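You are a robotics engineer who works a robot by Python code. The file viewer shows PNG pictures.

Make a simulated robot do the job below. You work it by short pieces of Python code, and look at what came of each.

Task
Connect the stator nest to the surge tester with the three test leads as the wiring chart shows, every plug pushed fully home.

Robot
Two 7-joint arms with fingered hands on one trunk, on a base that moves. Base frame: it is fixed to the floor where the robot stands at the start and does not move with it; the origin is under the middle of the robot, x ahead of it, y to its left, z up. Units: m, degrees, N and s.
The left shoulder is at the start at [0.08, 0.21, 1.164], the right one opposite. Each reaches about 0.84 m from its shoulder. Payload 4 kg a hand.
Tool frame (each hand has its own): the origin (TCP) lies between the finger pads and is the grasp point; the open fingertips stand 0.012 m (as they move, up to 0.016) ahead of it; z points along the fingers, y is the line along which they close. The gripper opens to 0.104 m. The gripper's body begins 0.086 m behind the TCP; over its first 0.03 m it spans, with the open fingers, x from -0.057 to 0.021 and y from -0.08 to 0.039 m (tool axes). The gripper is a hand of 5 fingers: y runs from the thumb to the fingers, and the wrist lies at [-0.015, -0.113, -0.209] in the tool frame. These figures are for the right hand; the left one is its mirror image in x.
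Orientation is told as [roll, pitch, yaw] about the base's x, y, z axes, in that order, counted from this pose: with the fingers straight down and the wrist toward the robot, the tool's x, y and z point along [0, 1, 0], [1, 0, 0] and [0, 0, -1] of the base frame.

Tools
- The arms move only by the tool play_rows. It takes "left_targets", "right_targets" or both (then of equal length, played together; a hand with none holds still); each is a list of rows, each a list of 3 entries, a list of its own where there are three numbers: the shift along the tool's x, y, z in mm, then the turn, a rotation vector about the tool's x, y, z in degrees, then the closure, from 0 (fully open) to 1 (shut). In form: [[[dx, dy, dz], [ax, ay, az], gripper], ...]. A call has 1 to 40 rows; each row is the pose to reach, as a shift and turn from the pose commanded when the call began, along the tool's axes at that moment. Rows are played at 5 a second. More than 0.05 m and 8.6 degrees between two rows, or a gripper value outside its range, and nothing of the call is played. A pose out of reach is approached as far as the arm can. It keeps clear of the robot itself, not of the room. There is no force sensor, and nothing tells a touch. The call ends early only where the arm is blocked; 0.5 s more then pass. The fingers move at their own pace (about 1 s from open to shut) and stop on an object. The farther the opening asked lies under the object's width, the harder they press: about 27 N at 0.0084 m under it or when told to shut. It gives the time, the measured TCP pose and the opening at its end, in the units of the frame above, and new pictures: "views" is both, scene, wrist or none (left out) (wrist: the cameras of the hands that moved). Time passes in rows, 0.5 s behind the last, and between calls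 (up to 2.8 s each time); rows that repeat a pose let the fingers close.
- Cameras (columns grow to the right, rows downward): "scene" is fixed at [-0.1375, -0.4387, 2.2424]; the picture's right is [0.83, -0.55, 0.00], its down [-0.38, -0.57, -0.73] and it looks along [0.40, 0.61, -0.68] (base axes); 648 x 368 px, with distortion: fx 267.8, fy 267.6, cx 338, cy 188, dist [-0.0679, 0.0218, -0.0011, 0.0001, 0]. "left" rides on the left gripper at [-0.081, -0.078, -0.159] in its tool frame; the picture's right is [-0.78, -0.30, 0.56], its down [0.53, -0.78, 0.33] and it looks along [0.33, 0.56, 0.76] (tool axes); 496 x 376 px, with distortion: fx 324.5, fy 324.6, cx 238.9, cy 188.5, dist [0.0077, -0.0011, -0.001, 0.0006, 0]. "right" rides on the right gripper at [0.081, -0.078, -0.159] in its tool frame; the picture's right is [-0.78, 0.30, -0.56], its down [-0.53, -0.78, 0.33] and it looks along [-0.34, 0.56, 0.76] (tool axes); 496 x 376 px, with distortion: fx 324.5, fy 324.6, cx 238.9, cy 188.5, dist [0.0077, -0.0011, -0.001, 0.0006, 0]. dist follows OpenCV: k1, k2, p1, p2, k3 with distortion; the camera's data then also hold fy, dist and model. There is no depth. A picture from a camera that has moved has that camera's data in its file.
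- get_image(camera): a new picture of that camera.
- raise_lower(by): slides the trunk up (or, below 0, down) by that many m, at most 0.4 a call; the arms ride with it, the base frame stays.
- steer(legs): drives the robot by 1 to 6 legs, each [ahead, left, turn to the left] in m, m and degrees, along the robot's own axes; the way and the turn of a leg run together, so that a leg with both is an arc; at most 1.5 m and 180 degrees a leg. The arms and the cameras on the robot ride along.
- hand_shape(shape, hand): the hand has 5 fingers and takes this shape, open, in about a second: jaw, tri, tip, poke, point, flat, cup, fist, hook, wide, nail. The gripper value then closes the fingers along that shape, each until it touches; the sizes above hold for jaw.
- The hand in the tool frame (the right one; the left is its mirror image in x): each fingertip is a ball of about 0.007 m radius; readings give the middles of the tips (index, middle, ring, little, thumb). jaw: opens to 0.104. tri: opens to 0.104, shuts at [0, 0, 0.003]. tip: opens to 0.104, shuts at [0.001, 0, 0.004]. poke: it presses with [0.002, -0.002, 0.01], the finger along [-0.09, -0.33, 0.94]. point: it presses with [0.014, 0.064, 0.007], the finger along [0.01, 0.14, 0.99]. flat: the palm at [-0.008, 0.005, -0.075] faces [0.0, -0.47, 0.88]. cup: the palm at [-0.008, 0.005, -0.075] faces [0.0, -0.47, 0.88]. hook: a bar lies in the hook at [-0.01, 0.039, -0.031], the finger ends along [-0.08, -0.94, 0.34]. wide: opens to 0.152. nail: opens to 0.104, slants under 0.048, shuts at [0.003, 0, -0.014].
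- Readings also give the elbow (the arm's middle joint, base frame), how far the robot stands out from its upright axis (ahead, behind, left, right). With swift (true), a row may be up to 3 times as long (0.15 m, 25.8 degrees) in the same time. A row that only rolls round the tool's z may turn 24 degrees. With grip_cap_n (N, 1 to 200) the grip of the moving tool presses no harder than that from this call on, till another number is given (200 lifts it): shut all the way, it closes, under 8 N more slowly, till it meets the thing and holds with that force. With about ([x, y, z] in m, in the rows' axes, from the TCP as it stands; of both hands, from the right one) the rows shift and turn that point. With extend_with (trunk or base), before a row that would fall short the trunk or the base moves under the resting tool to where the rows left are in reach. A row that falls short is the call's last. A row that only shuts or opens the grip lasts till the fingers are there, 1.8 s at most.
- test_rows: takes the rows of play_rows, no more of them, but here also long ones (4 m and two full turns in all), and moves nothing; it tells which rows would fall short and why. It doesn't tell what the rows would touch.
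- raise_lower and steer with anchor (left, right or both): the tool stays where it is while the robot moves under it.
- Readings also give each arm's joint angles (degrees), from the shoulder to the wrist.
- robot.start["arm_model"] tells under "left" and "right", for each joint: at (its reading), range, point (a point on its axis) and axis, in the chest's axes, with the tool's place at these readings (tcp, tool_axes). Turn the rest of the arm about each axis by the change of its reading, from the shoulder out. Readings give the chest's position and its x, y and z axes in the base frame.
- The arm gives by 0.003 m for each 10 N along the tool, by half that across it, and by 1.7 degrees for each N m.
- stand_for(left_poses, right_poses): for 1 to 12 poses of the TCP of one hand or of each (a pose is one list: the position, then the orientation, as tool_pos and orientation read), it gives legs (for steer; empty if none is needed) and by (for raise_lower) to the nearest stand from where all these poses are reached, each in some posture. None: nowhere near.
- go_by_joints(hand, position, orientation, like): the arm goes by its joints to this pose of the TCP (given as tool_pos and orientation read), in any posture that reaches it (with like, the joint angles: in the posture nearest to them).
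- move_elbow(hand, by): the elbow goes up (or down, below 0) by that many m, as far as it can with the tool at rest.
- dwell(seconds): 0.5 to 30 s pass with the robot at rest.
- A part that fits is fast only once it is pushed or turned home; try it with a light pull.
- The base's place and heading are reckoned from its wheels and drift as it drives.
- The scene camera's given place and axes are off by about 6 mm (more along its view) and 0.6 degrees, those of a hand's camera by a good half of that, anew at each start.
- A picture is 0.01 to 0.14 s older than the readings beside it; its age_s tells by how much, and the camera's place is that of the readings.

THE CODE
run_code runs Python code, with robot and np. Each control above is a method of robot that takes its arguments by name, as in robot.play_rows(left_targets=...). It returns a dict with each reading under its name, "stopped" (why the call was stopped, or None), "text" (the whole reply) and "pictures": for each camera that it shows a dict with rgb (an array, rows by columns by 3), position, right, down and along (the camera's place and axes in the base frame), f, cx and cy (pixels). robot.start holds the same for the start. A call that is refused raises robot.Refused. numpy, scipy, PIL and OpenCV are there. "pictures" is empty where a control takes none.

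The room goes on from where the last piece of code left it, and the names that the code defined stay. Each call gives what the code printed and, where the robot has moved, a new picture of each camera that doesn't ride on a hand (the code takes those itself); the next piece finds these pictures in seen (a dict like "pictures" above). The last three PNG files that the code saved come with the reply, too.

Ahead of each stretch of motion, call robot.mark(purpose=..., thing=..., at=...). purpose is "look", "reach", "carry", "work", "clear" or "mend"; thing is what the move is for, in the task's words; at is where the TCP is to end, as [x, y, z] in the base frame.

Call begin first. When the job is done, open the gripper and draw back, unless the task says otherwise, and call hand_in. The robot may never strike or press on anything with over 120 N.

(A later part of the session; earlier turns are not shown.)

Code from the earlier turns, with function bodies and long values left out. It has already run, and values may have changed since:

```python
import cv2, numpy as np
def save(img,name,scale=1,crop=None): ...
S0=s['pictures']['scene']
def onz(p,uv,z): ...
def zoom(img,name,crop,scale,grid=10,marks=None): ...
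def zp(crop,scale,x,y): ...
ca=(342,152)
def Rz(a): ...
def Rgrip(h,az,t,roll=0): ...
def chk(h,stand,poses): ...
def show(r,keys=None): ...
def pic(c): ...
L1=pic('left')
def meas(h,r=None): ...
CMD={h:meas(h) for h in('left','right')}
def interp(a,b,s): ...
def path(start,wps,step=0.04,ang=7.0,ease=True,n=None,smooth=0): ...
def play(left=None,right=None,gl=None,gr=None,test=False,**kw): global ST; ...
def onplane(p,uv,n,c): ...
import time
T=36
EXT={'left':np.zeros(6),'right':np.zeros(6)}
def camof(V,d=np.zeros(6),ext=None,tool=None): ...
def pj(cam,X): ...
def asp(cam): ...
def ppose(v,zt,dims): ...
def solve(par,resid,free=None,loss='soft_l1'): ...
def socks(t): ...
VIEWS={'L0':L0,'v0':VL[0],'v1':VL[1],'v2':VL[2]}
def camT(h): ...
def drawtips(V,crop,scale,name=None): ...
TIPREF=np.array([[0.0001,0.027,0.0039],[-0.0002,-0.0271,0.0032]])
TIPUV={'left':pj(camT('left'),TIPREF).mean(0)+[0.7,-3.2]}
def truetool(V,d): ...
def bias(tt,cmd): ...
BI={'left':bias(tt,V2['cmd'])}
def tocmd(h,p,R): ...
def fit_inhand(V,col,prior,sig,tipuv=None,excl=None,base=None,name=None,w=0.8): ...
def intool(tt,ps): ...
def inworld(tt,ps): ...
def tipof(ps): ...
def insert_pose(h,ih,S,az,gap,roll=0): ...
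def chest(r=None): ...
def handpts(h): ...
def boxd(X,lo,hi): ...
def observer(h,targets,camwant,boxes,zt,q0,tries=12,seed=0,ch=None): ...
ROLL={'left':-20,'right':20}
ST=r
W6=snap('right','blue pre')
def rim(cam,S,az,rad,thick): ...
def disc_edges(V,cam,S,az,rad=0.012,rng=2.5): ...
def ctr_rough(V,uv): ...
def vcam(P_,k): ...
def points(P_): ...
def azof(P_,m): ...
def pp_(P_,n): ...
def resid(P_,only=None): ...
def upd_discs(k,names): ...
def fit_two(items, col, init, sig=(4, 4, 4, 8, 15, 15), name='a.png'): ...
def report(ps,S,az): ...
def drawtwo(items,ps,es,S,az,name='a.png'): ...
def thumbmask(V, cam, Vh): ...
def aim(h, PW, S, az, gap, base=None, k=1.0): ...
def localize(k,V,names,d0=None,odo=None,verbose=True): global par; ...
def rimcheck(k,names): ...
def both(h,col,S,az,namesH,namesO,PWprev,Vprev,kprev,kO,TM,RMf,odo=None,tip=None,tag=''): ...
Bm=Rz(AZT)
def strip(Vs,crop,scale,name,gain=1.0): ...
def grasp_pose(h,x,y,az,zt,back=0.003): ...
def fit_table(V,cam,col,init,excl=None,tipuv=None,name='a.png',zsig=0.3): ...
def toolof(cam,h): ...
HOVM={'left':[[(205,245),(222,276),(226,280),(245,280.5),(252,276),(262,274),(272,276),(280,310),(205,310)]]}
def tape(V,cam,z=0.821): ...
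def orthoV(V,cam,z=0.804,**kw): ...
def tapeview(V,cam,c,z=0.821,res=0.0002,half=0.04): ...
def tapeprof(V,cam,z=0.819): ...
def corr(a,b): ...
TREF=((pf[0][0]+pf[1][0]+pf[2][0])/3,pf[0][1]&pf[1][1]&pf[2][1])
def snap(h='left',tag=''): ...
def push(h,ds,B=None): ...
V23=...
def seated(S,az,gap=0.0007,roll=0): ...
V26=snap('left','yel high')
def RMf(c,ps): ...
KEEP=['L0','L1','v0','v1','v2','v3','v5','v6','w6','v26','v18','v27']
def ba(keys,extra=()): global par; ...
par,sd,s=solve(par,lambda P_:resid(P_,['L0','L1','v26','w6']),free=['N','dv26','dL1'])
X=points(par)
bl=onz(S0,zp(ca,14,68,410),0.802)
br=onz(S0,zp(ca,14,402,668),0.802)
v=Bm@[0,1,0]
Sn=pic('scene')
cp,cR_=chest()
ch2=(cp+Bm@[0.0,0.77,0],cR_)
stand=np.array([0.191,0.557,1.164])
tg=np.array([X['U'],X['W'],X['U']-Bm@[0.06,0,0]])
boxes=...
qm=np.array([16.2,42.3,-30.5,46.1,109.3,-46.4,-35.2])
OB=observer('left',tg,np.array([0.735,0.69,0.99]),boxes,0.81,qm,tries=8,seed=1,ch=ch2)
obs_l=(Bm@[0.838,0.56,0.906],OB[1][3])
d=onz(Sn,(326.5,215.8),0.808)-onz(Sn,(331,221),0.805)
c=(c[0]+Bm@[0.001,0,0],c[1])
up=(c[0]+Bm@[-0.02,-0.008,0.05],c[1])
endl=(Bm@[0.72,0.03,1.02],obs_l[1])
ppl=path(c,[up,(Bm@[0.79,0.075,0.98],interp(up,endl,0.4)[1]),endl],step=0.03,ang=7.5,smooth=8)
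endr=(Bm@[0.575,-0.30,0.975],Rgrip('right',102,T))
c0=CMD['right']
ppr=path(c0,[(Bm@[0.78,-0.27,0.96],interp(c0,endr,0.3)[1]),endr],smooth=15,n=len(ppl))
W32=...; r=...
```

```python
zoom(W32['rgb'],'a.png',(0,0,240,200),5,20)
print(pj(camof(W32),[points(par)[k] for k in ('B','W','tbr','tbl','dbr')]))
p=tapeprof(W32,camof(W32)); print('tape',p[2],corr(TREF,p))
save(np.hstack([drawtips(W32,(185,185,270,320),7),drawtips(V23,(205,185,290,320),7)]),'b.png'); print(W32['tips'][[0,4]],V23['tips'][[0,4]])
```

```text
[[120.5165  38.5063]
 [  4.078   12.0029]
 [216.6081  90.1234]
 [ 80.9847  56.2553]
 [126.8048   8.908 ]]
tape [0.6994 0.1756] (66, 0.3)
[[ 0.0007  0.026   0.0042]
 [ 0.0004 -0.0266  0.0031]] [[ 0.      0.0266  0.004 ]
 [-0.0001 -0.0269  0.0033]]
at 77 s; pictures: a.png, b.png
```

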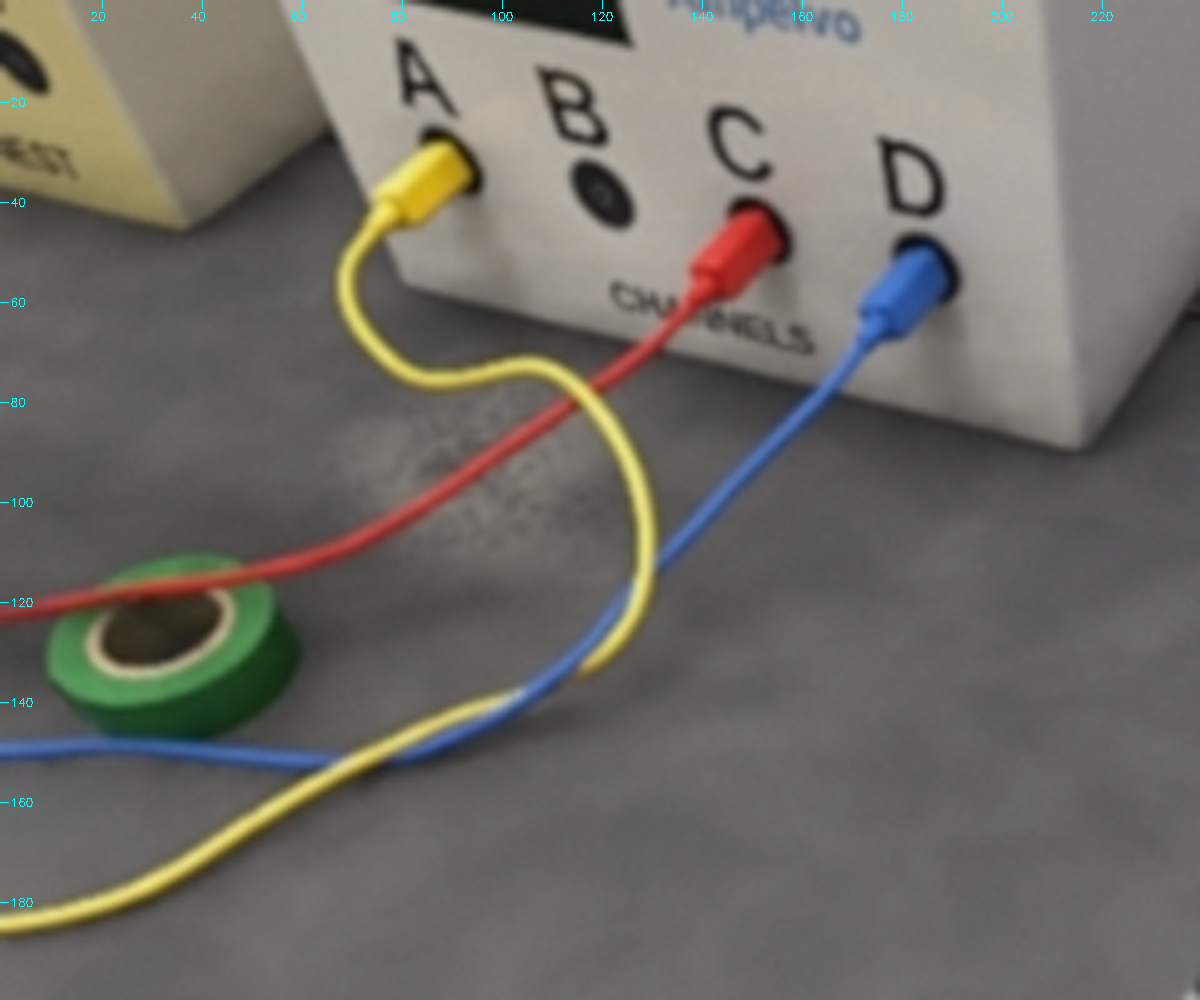

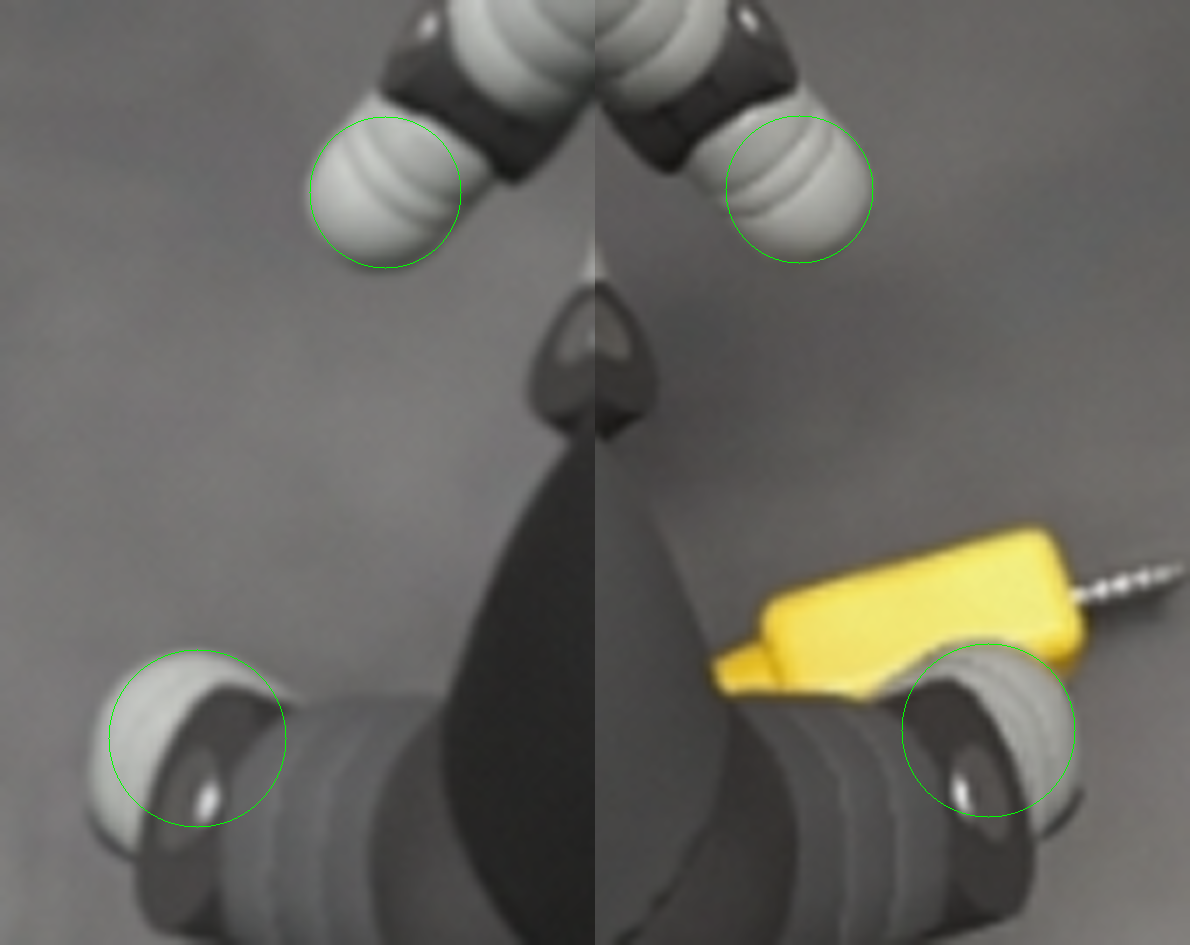

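```python
TIPUV['right']=pj(camT('right'),TIPREF).mean(0)+[-0.8,0.3]
W32['obs']={'B':np.array(zp((0,0),5,603,193)),'dbr':np.array(zp((0,0),5,634,48)),'tbr':np.array(zp((0,0),5,1083,455)),'W':np.array(zp((0,0),5,20,62))}
VIEWS['w32']=W32; par['dw32']=np.zeros(6); upd_discs('w32','ABCD'); KEEP.append('w32')
def drive(lg):
    global ST
    b0=chest(); r=robot.steer(legs=[lg]); ST=r; show(r,['stop','robot','chest pos','tool_pos','orient'])
    b1=chest(); a=np.degrees(np.arctan2(b1[1][1,0],b1[1][0,0])-np.arctan2(b0[1][1,0],b0[1][0,0]))
    for h in CMD:
        CMD[h]=(b1[0]+Rz(a)@(CMD[h][0]-b0[0]),Rz(a)@CMD[h][1]); print(h,np.round((meas(h)[0]-CMD[h][0])*1000,1))
robot.mark(purpose='reach',thing='red test lead, other plug',at=[0.481,0.615,0.812])
drive([0.0,0.34,0.0])
W33=snap('right','mid drive'); V33=snap('left','mid drive'); save(W33['rgb'],'r.png',2); save(V33['rgb'],'l.png',2)
p=tapeprof(W33,camof(W33)); print('tape',p[2],corr(TREF,p))
```

```text
stopped None
left_tool_pos [0.6601, 0.4645, 1.0192]
left_orientation [-60.1, -32.7, -6.8]
right_tool_pos [0.5615, 0.1183, 0.9756]
right_orientation [36.0, 0.0, 11.9]
robot x, y, heading [0.1643, 0.1551, 7.6]
chest position [0.1687, 0.1551, 1.1645]
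left [-3.4 -0.2 -1.3]
right [-1.5 -0.2  0.1]
tape [0.6999 0.1742] (-71, 0.55)
at 80 s; pictures: scene, r.png, l.png
```

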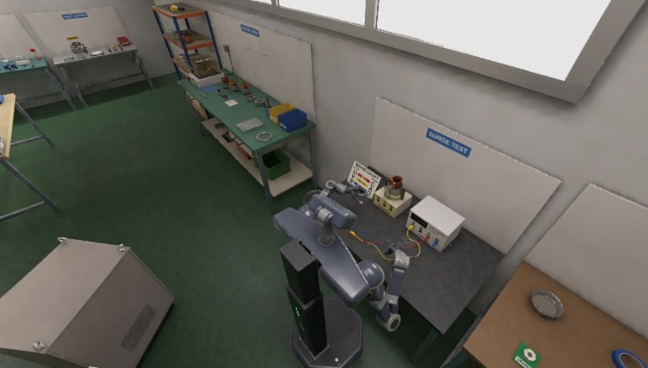

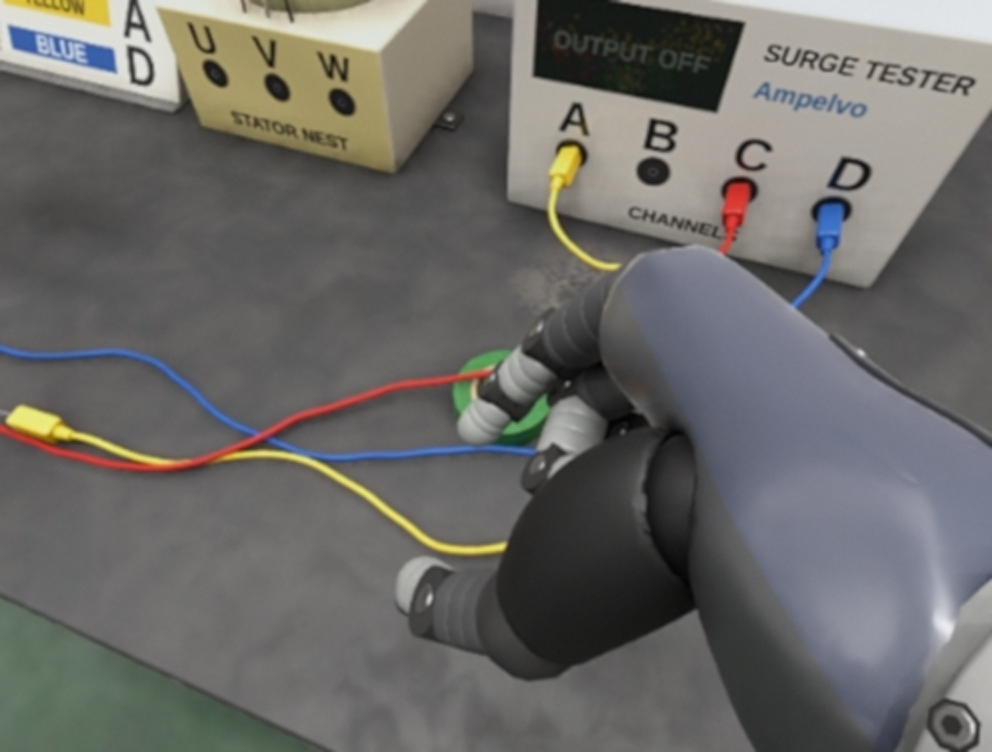

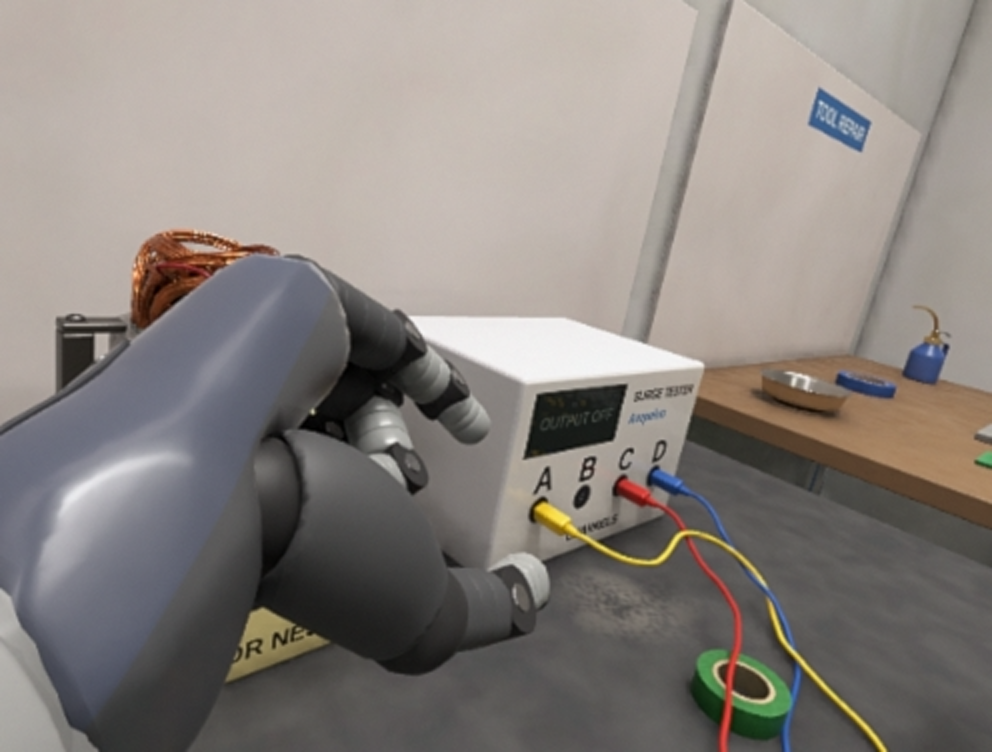

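```python
print(Bm.T@chest()[0])
drive([0.003,0.428,0.0])
print(Bm.T@chest()[0])
W34=snap('right','stand2'); V34=snap('left','stand2'); save(W34['rgb'],'r.png',2); save(V34['rgb'],'l.png',2)
```

```text
[0.1875 0.1318 1.1645]
stopped None
left_tool_pos [0.6026, 0.8918, 1.0189]
left_orientation [-60.3, -32.8, -6.4]
right_tool_pos [0.5031, 0.5449, 0.9754]
right_orientation [35.8, 0.0, 12.1]
robot x, y, heading [0.1073, 0.5779, 8.1]
chest position [0.1107, 0.5808, 1.1639]
left [-2.3  0.4 -1. ]
right [-2.  -0.1  0.5]
[0.1854 0.5614 1.1639]
at 83 s; pictures: scene, r.png, l.png
```

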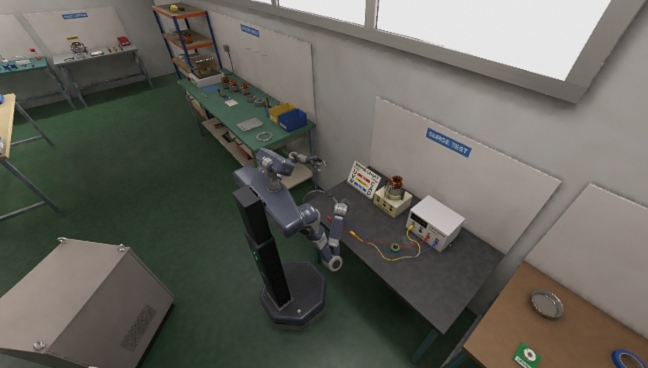

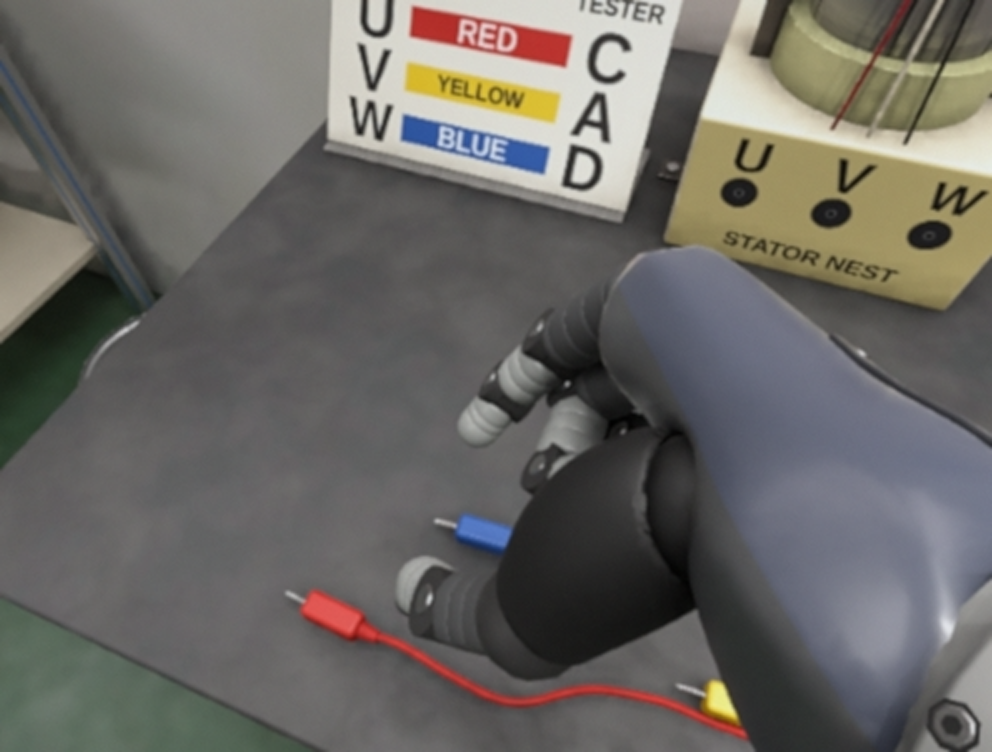

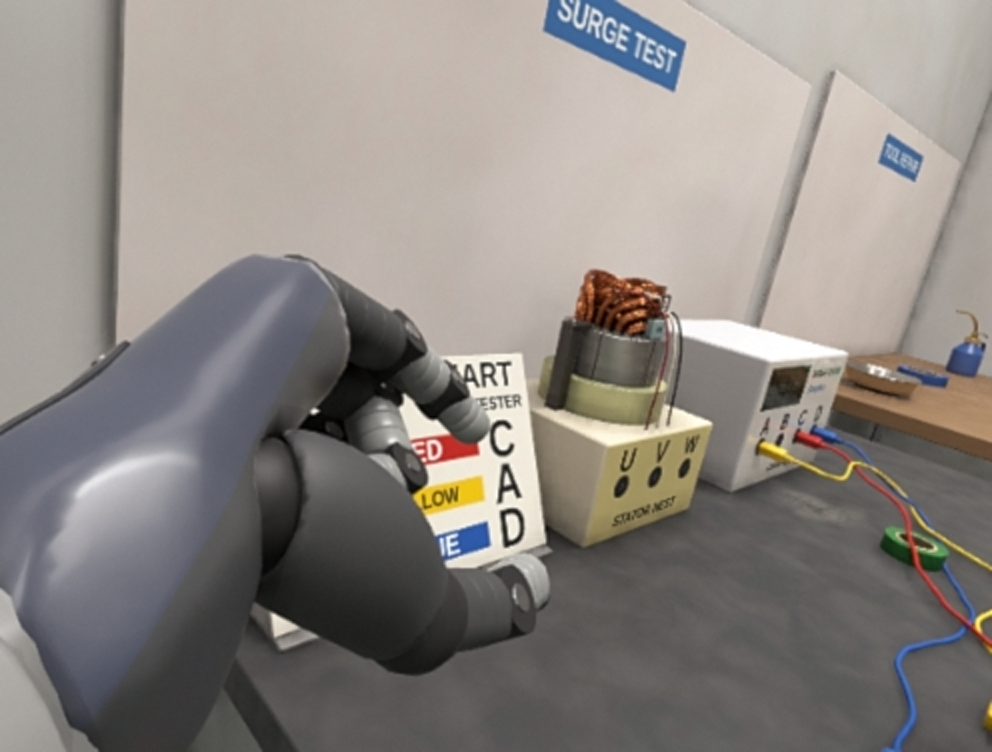

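```python
for k,V in VIEWS.items():
    if k!='L0': V['odo']='odoA'
par['odoA']=np.zeros(3); par['odoM']=np.zeros(3)
W33['obs']={'U':np.array([107.3,36.2]),'V':np.array([138.3,43.3]),'W':np.array([170.8,50.5]),'B':np.array([326.3,85.2]),'dbl':np.array([266.3,37.8]),'dbr':np.array([360,55.2]),'dtr':np.array([371.8,10.8])}
V33['obs']={'B':np.array([290.7,247.8]),'dtl':np.array([268,196.5]),'dtr':np.array([313.3,191.7]),'dbr':np.array([307,219.7]),'dbl':np.array([261.7,229.5])}
W34['obs']={'U':np.array([369,95.8]),'V':np.array([415.3,106.3]),'W':np.array([464.5,117.5])}
V34['obs']={'U':np.array([310.7,243]),'V':np.array([327,238.2]),'W':np.array([341.8,233.7]),'B':np.array([389.7,220.3])}
for k,V,o in(('w33',W33,'odoM'),('v33',V33,'odoM'),('w34',W34,None),('v34',V34,None)):
    VIEWS[k]=V; par['d'+k]=np.zeros(6); V['odo']=o
KEEP=['L0','v0','v1','v2','v3','v5','v6','w6','v26','v27','w32','w33','v33','w34','v34']
t0=time.time(); sd,s=ba(KEEP,['odoA','odoM'])
upd_discs('w33','UVWABCD'); upd_discs('v33','B'); upd_discs('w34','UVW'); upd_discs('v34','UVW')
sd,s=ba(KEEP,['odoA','odoM']); print(time.time()-t0,s.cost,len(s.fun))
for k in ('ext','extR','odoA','odoM','T','N','zt','dw33','dv33','dw34','dv34'): print(k,np.round(par[k],2),'+-',np.round(sd[k],2))
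```

```text
87.0419385433197 92.27958070915841 2487
ext [-0.01 -2.13 -2.28  0.16 -0.    0.16] +- [0.51 0.49 0.65 0.06 0.05 0.09]
extR [-4.72  0.8   0.62 -0.09  0.31 -0.14] +- [0.73 0.58 0.84 0.09 0.06 0.11]
odoA [-4.22 -0.18  0.04] +- [1.68 2.54 0.16]
odoM [-3.59  2.32 -0.1 ] +- [1.72 2.83 0.18]
T [902.93  38.35 859.26   7.48  59.92] +- [1.65 1.36 0.67 0.17 0.07]
N [854.94 404.99 859.04   7.53  59.98] +- [1.   1.09 0.72 0.13 0.13]
zt [801.67] +- [0.82]
dw33 [-0.23 -0.11 -0.18  0.02  0.03 -0.01] +- [0.57 0.56 0.49 0.06 0.07 0.08]
dv33 [ 0.22  0.12  0.41 -0.03 -0.03  0.02] +- [0.57 0.56 0.54 0.07 0.08 0.07]
dw34 [ 0.28  0.16 -0.    0.05 -0.01 -0.  ] +- [0.59 0.58 0.52 0.07 0.07 0.08]
dv34 [-0.26 -0.15 -0.14 -0.    0.02 -0.02] +- [0.58 0.58 0.54 0.07 0.08 0.07]
at 83 s; pictures: none, as the robot has not moved
```

```python
EXT['left']=par['ext'].copy(); EXT['right']=par['extR'].copy(); XS=points(par); AZN=par['N'][3]; Bm=Rz(AZN)
cam=vcam(par,'w34'); A=asp(cam)
def rough(A,c,tip):
    a=onz(A,c,0.809); b=onz(A,tip,0.808); return [a[0],a[1],np.degrees(np.arctan2(b[1]-a[1],b[0]-a[0]))]
prd=fit_table(W34,cam,'red',rough(A,(166.5,307.5),(142.5,296)),None,np.array([142.5,296]))
b=onz(A,(217,260.3),0.808); f=onz(A,(228.5,262.5),0.808); print('blue tip',b,np.degrees(np.arctan2(*(b-f)[1::-1])))
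b=onz(A,(338,342.3),0.808); f=onz(A,(352,346),0.808); print('yel tip',b,np.degrees(np.arctan2(*(b-f)[1::-1])))
kw=dict(xr=(0.42,0.95),yr=(-0.1,0.8),res=0.0008)
save(np.vstack([orthoV(W33,vcam(par,'w33'),**kw),orthoV(W34,cam,**kw)]),'b.png')
p=tapeprof(V33,vcam(par,'v33')); print('tape',p[2],corr(TREF,p))
```

```text
d [ 0.68 -0.46 -0.01  0.02  0.04  0.09] +- [0.3  0.1  0.3  0.29 0.31 0.55] n [77] cost 1.9
plug [ 0.4809  0.6134 95.2409] z 0.8081
blue tip [0.5497 0.5948 0.808 ] 107.75158031771782
yel tip [0.5349 0.4494 0.808 ] 105.0675091388628
tape [0.6946 0.1766] (12, 0.4)
at 83 s; pictures: a.png, b.png
```

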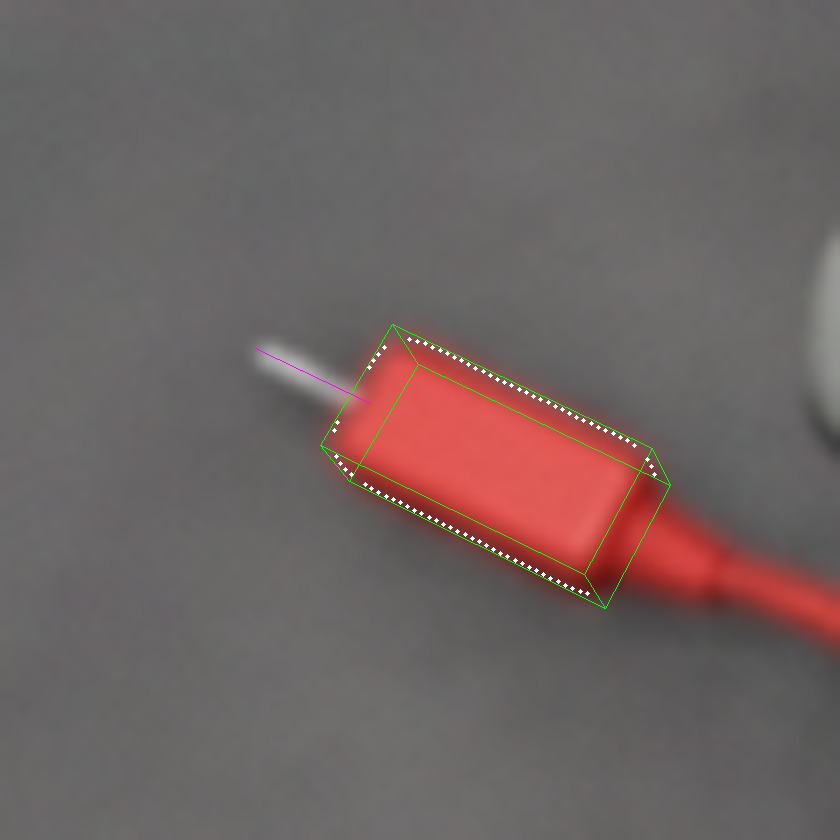

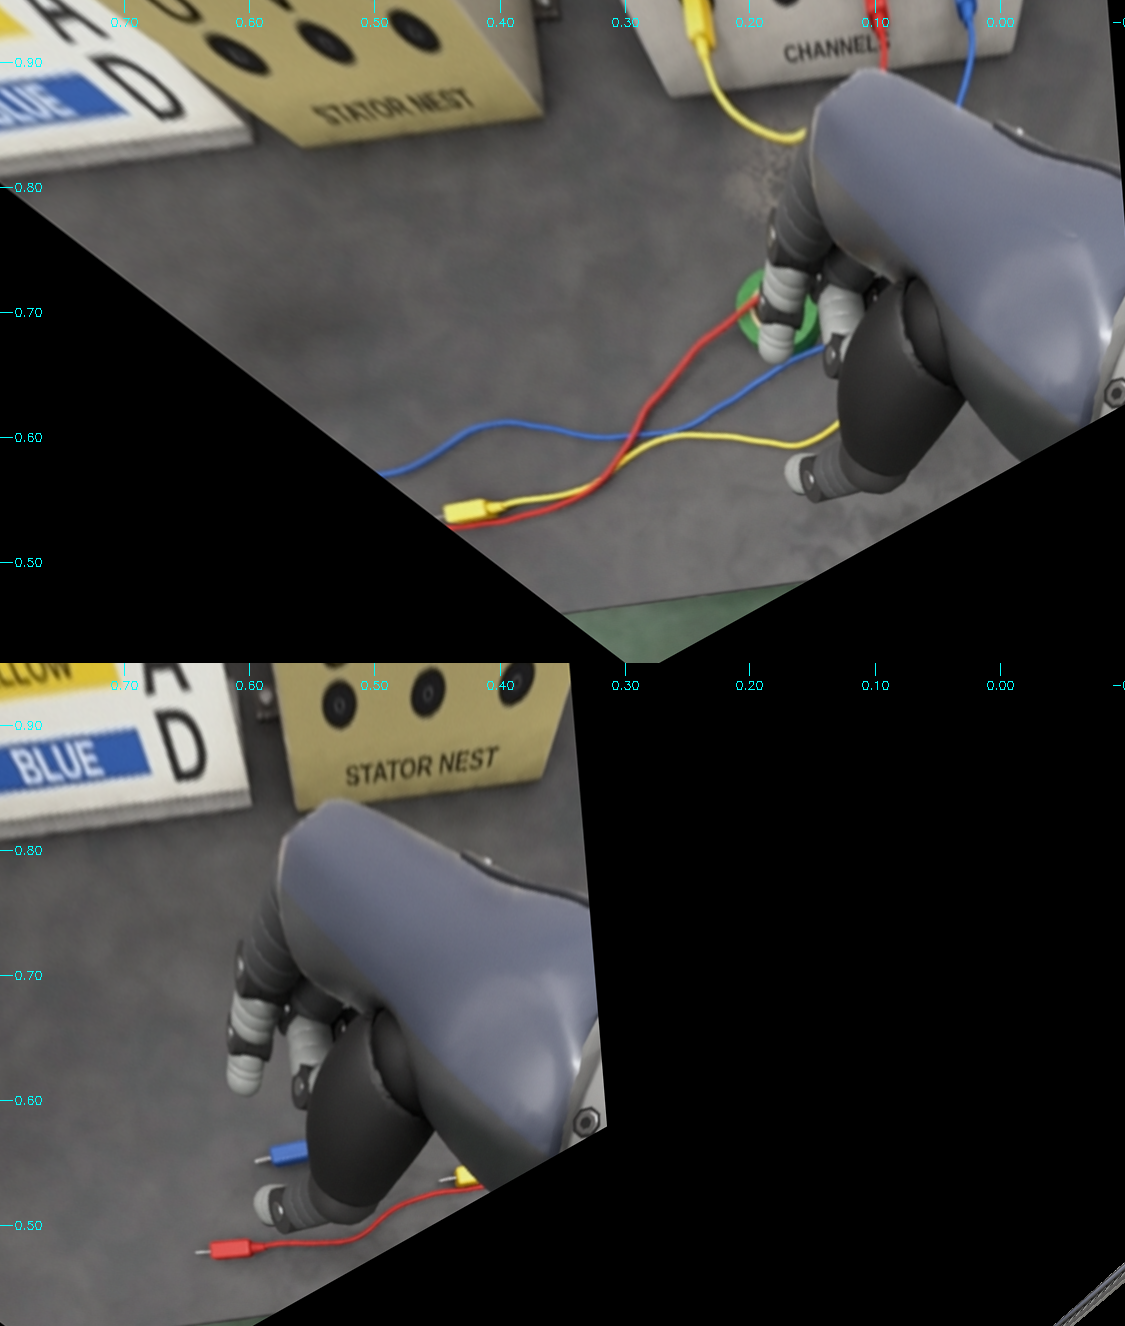

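```python
g=grasp_pose('right',*prd,par['zt'][0]/1000,back=0.002); hov=(g[0]+[0.0015,0,0.045],g[1])
robot.mark(purpose='reach',thing='red test lead, other plug',at=[float(x) for x in g[0]])
obs_l=(Bm@[0.834,0.562,0.907],OB[1][3]); c0=CMD['left']
ppl=path(c0,[(Bm@[0.79,0.64,0.95],interp(c0,obs_l,0.6)[1]),obs_l],step=0.035,smooth=15)
ppr=path(CMD['right'],[(hov[0]+[0,-0.005,0.04],hov[1]),hov],smooth=10,n=len(ppl))
print(len(ppl)); r=play(left=ppl,right=ppr,test=True)
if 'every row' in r['text']:
    r=play(left=ppl,right=ppr)
    W35=snap('right','red hover'); V35=snap('left','obs'); save(W35['rgb'],'r.png',2); save(V35['rgb'],'l.png',2)
```

```text
10
every row is in reach
left fingertips at the last pose, as now bent (base frame): [[0.774, 0.659, 0.919], [0.744, 0.711, 0.918], [0.749, 0.727, 0.908], [0.753, 0.738, 0.901], [0.728, 0.666, 0.89]]
right fingertips at the last pose, as now bent (base frame): [[0.507, 0.614, 0.854], [0.481, 0.573, 0.889], [0.479, 0.555, 0.887], [0.48, 0.541, 0.885], [0.455, 0.607, 0.854]]
left pos [0.752  0.6653 0.9075] err mm [-1.2 -1.1  0.5] deg [-0.07 -0.07  0.25] gap 0.0385 
  q [18.0, 43.6, -41.4, 47.8, 122.4, -47.0, -51.1] elbow [0.329, 0.8955, 0.9338] tips [-0.0006, 0.0266, 0.0056] [0.0001, -0.028, 0.0032]
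right pos [0.4813 0.6077 0.8552] err mm [-1.5 -1.7 -1.5] deg [-0.3  -0.03  0.06] gap 0.0349 
  q [40.3, -20.4, -47.8, 126.7, 12.0, -70.5, 15.0] elbow [0.1102, 0.4298, 0.8896] tips [0.0004, 0.0259, 0.0049] [0.0004, -0.0266, 0.0031]
at 86 s; pictures: scene, r.png, l.png
```

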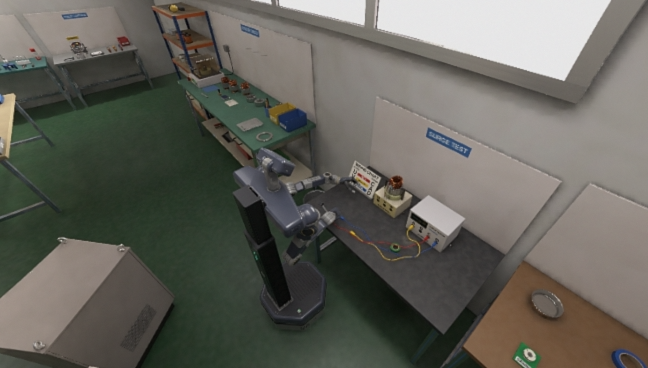

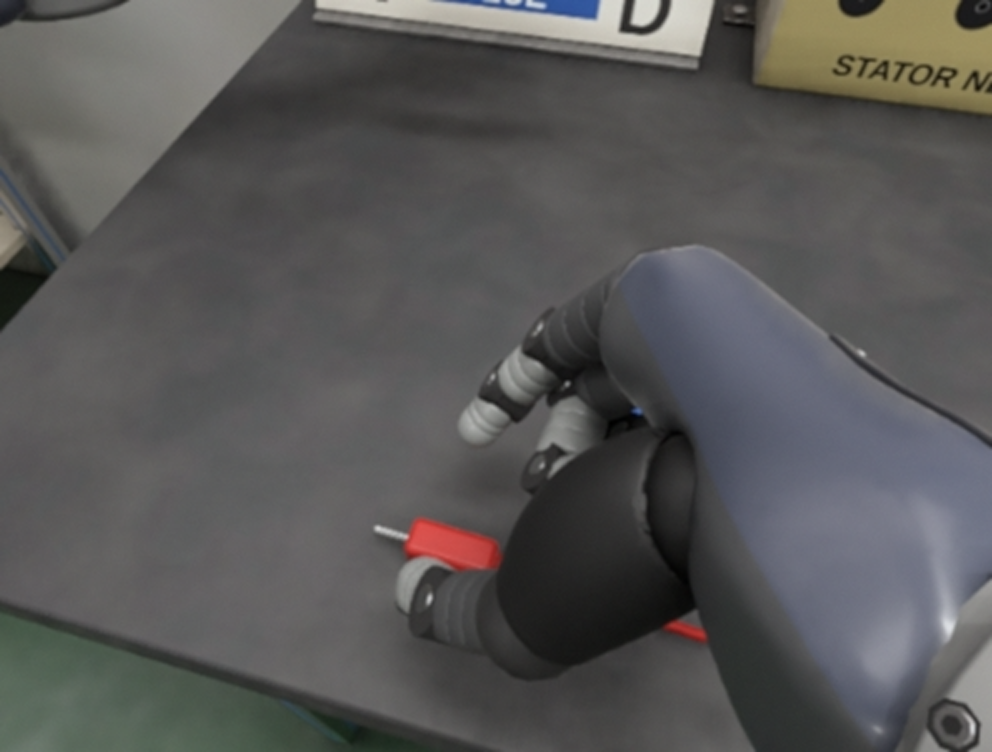

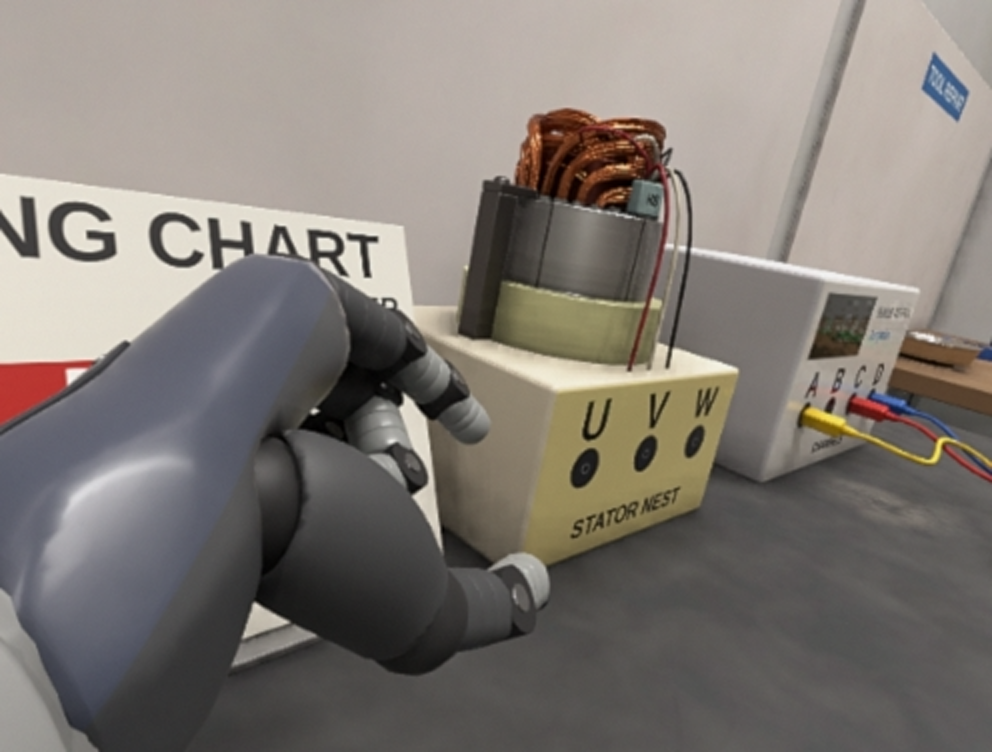

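```python
HOVM['right']=[[(262,245),(249,268),(246,283),(226,282),(218,277.5),(208,276),(198,280),(192,310),(262,310)]]
cam=camof(W35); pr=fit_table(W35,cam,'red',prd,HOVM['right'],np.array([186.8,263.8])); b=bias(W35['tm'],W35['cmd']); print(b[0])
BI['right']=(np.array([b[0][0],b[0][1],0.0003]),b[1])
g=grasp_pose('right',*pr,par['zt'][0]/1000,back=0.002); gc=tocmd('right',*g); print(gc[0])
pp=path(CMD['right'],[gc],step=0.015); r=play(right=pp,test=True)
if 'every row' in r['text']:
    r=play(right=pp)
    W36=snap('right','red down'); _=drawtips(W36,(170,180,280,315),7,'b.png')
    cam=camof(W36); pr2=fit_table(W36,cam,'red',pr,name='c.png'); print(W36['tm'][0],intool(W36['tm'],(np.r_[pr2[:2],0.8081],Rz(pr2[2])))[0])
```

```text
d [-0.44  0.6  -0.02 -0.    0.04  0.09] +- [0.17 0.14 0.3  0.3  0.3  0.49] n [64] cost 1.5
plug [ 0.4803  0.6129 95.3263] z 0.8081
[-0.0017 -0.0015 -0.0013]
[0.4824 0.6104 0.8114]
every row is in reach
right fingertips at the last pose, as now bent (base frame): [[0.507, 0.615, 0.808], [0.48, 0.574, 0.844], [0.479, 0.555, 0.842], [0.479, 0.542, 0.839], [0.454, 0.608, 0.809]]
right pos [0.4807 0.6095 0.8127] err mm [-1.7 -0.9  1.3] deg [-0.03 -0.09 -0.08] gap 0.0352 
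  q [34.6, -24.0, -39.2, 120.4, 15.9, -61.0, 9.1] elbow [0.0903, 0.4329, 0.8991] tips [0.0016, 0.0262, 0.0039] [0.0012, -0.0277, 0.0029]
d [ 0.11 -0.65  0.05  0.04  0.03 -0.1 ] +- [0.13 0.13 0.29 0.29 0.3  0.33] n [138] cost 3.2
plug [ 0.481   0.613  95.2237] z 0.8081
[0.4814 0.6086 0.8129] [ 0.0007 -0.0001  0.0065]
at 87 s; pictures: scene, a.png, b.png, c.png
```

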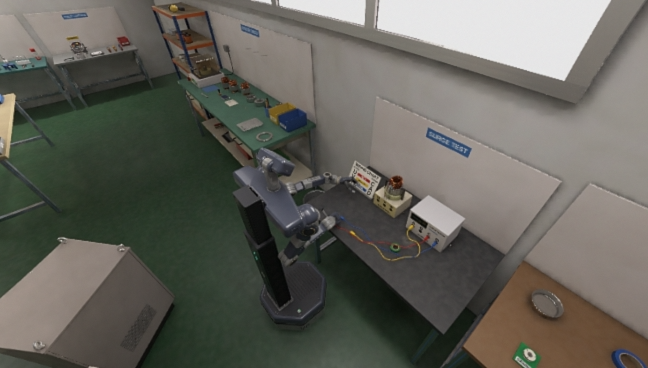

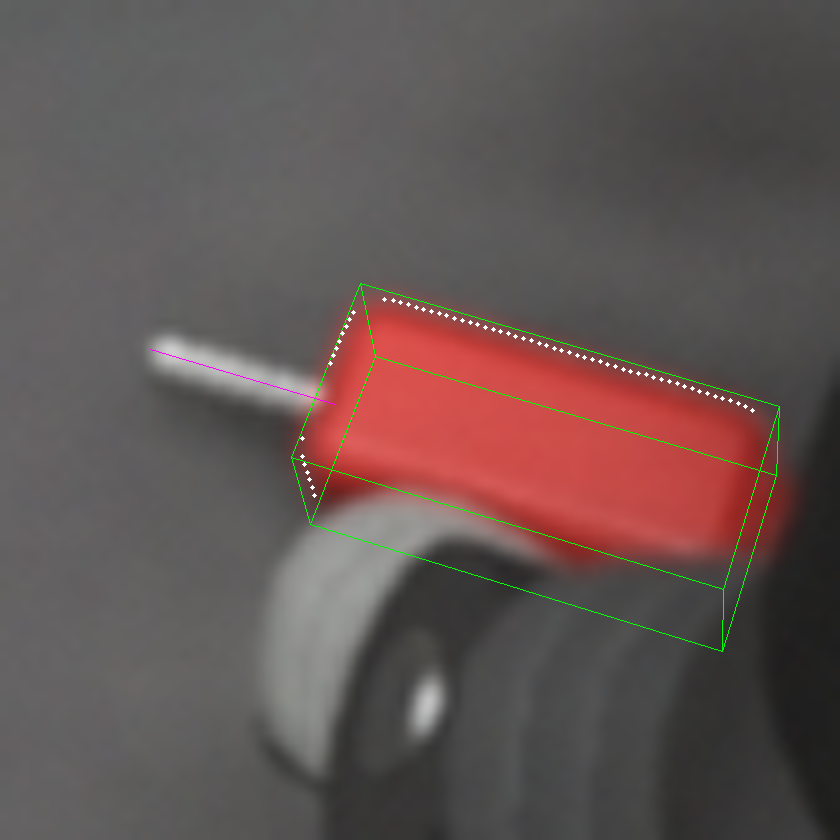

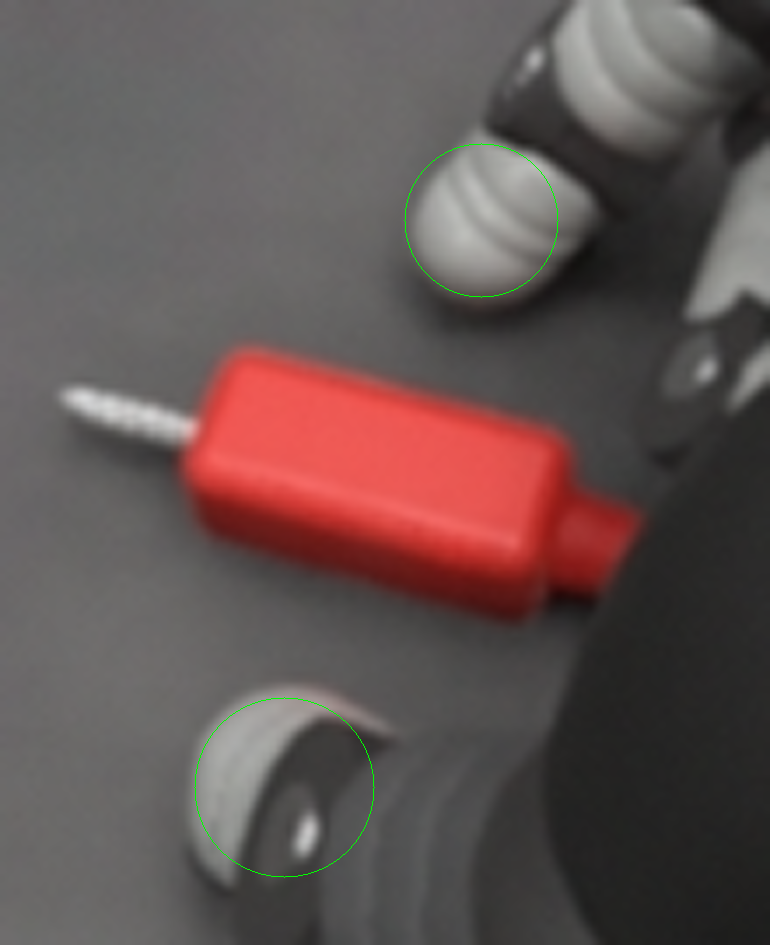

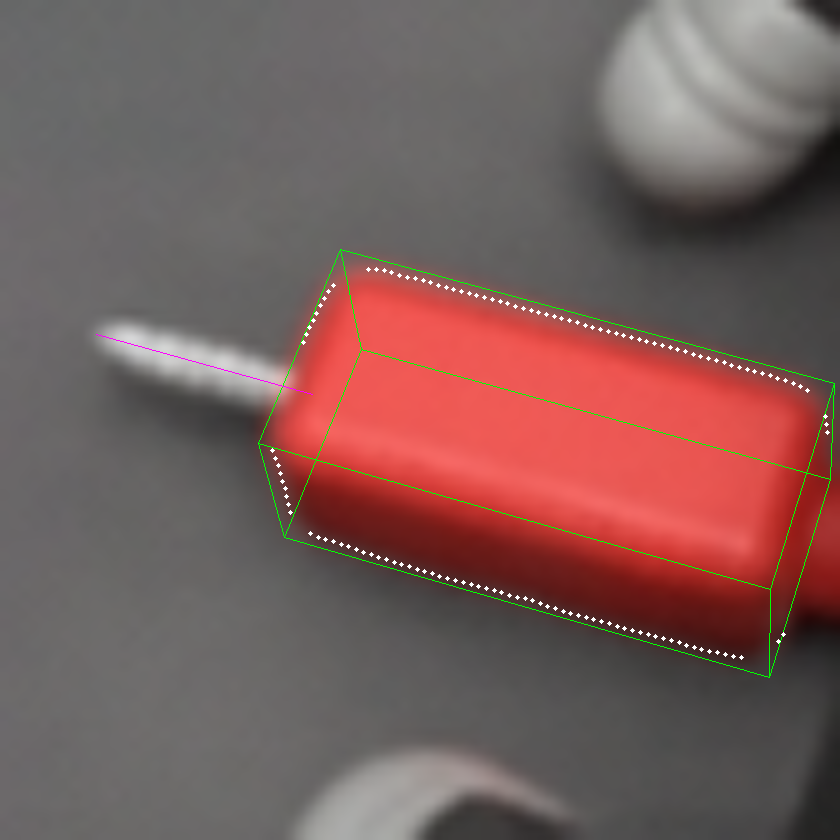

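```python
c=CMD['right']
r=play(right=[c,c,c,c],gr=[0.75,1.0,1.0,1.0])
W37=snap('right','red grip'); _=drawtips(W37,(170,190,280,295),8,'a.png'); print(W37['tm'][0])
IHn=intool(W37['tm'],(np.r_[pr2[:2],0.8081],Rz(pr2[2])))
IHn=(IHn[0]+[0,-0.001,0],IHn[1]@Rz(2)); print(IHn[0])
BI['right']=(np.array([-0.001,-0.001,-0.001]),np.eye(3))
pre=insert_pose('right',IHn,XS['U'],AZN,0.022,ROLL['right']); pc=tocmd('right',*pre); c0=CMD['right']
pp=path(c0,[(c0[0]+[0.01,-0.02,0.08],interp(c0,pc,0.1)[1]),(np.array([0.58,0.54,0.95]),interp(c0,pc,0.35)[1]),(np.array([0.72,0.51,0.945]),interp(c0,pc,0.85)[1]),(pc[0]+[-0.012,0,0.03],pc[1]),pc],step=0.03,ang=6.5,smooth=10)
print(len(pp),np.round([p[0] for p in pp],3)); _=play(right=pp,test=True)
```

```text
right pos [0.48   0.6092 0.8121] err mm [-2.4 -1.2  0.7] deg [-0.03 -0.09 -0.08] gap 0.0155 
  q [34.6, -24.2, -39.2, 120.6, 15.7, -61.0, 9.1] elbow [0.0884, 0.4362, 0.8991] tips [0.0009, 0.0104, 0.0032] [-0.0003, -0.0106, 0.0016]
[0.48   0.6087 0.8123]
[0.0009 0.0003 0.0059]
18 [[0.484 0.607 0.826]
 [0.488 0.6   0.854]
 [0.494 0.591 0.882]
 [0.511 0.58  0.904]
 [0.533 0.567 0.919]
 [0.556 0.554 0.934]
 [0.579 0.542 0.946]
 [0.6   0.536 0.949]
 [0.62  0.532 0.949]
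 [0.639 0.527 0.948]
 [0.659 0.523 0.947]
 [0.679 0.519 0.946]
 [0.699 0.515 0.946]
 [0.719 0.512 0.941]
 [0.742 0.513 0.924]
 [0.763 0.515 0.903]
 [0.78  0.517 0.878]
 [0.785 0.517 0.864]]
every row is in reach
right fingertips at the last pose, as now bent (base frame): [[0.787, 0.506, 0.859], [0.744, 0.498, 0.906], [0.727, 0.502, 0.903], [0.714, 0.502, 0.9], [0.783, 0.526, 0.868]]
at 89 s; pictures: scene, a.png
```

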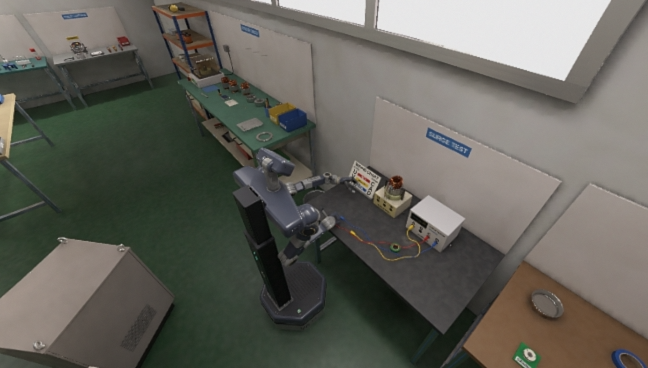

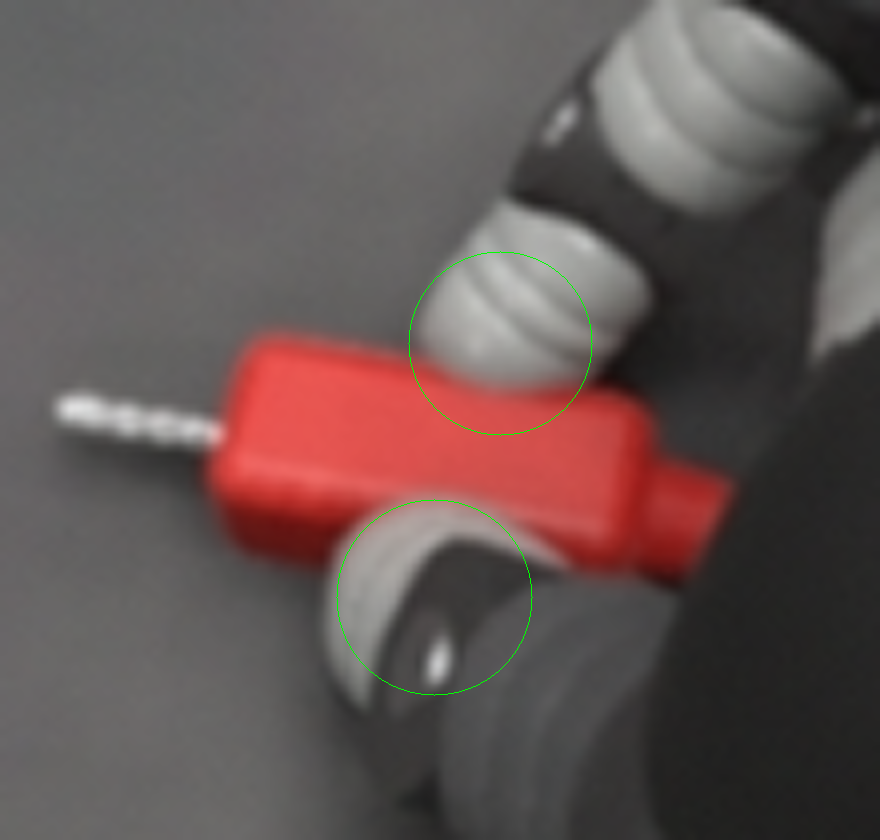

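```python
TMr=[[(270,240),(252,263),(240,258.5),(232,252.5),(224,250),(215,253),(209,260),(206,300),(270,300)],[(220,222),(246,222),(246,240),(234,241),(221,236)]]
IHr=fit_inhand(W37,'red',IHn,[2,2,1,4,3,10],zp((170,190),8,53,407),TMr)
pre=insert_pose('right',IHr,XS['U'],AZN,0.022,ROLL['right']); pc=tocmd('right',*pre); c0=CMD['right']
pp=path(c0,[(c0[0]+[0.01,-0.02,0.08],interp(c0,pc,0.1)[1]),(np.array([0.58,0.54,0.95]),interp(c0,pc,0.35)[1]),(np.array([0.72,0.51,0.945]),interp(c0,pc,0.85)[1]),(pc[0]+[-0.012,0,0.03],pc[1]),pc],step=0.03,ang=6.5,smooth=10)
r=play(right=pp,test=True)
if 'every row' in r['text']:
    robot.mark(purpose='carry',thing='red test lead plug to nest socket U',at=[float(x) for x in pre[0]])
    r=play(right=pp,gr=1.0)
    W38=snap('right','red pre'); V38=snap('left','red pre'); save(W38['rgb'],'r.png',2); save(V38['rgb'],'l.png',2)
    zoom(pic('scene')['rgb'],'c.png',(300,180,450,290),7)
```

```text
d [ 0.05  0.84  0.06 -0.48  0.01  3.7 ] +- [0.26 0.41 0.86 2.04 1.45 0.86] n 48 cost 1.5
every row is in reach
right fingertips at the last pose, as now bent (base frame): [[0.787, 0.505, 0.859], [0.744, 0.5, 0.907], [0.727, 0.505, 0.904], [0.714, 0.506, 0.901], [0.784, 0.525, 0.867]]
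right pos [0.7853 0.5138 0.8645] err mm [ 0.2 -2.3  0.6] deg [-0.02 -0.17 -0.25] gap 0.015 
  q [4.4, 48.6, -35.0, 66.3, -5.7, -94.8, 136.4] elbow [0.4319, 0.3869, 0.9534] tips [0.0009, 0.0104, 0.0032] [-0.0003, -0.0106, 0.0016]
at 93 s; pictures: scene, r.png, l.png, c.png
```

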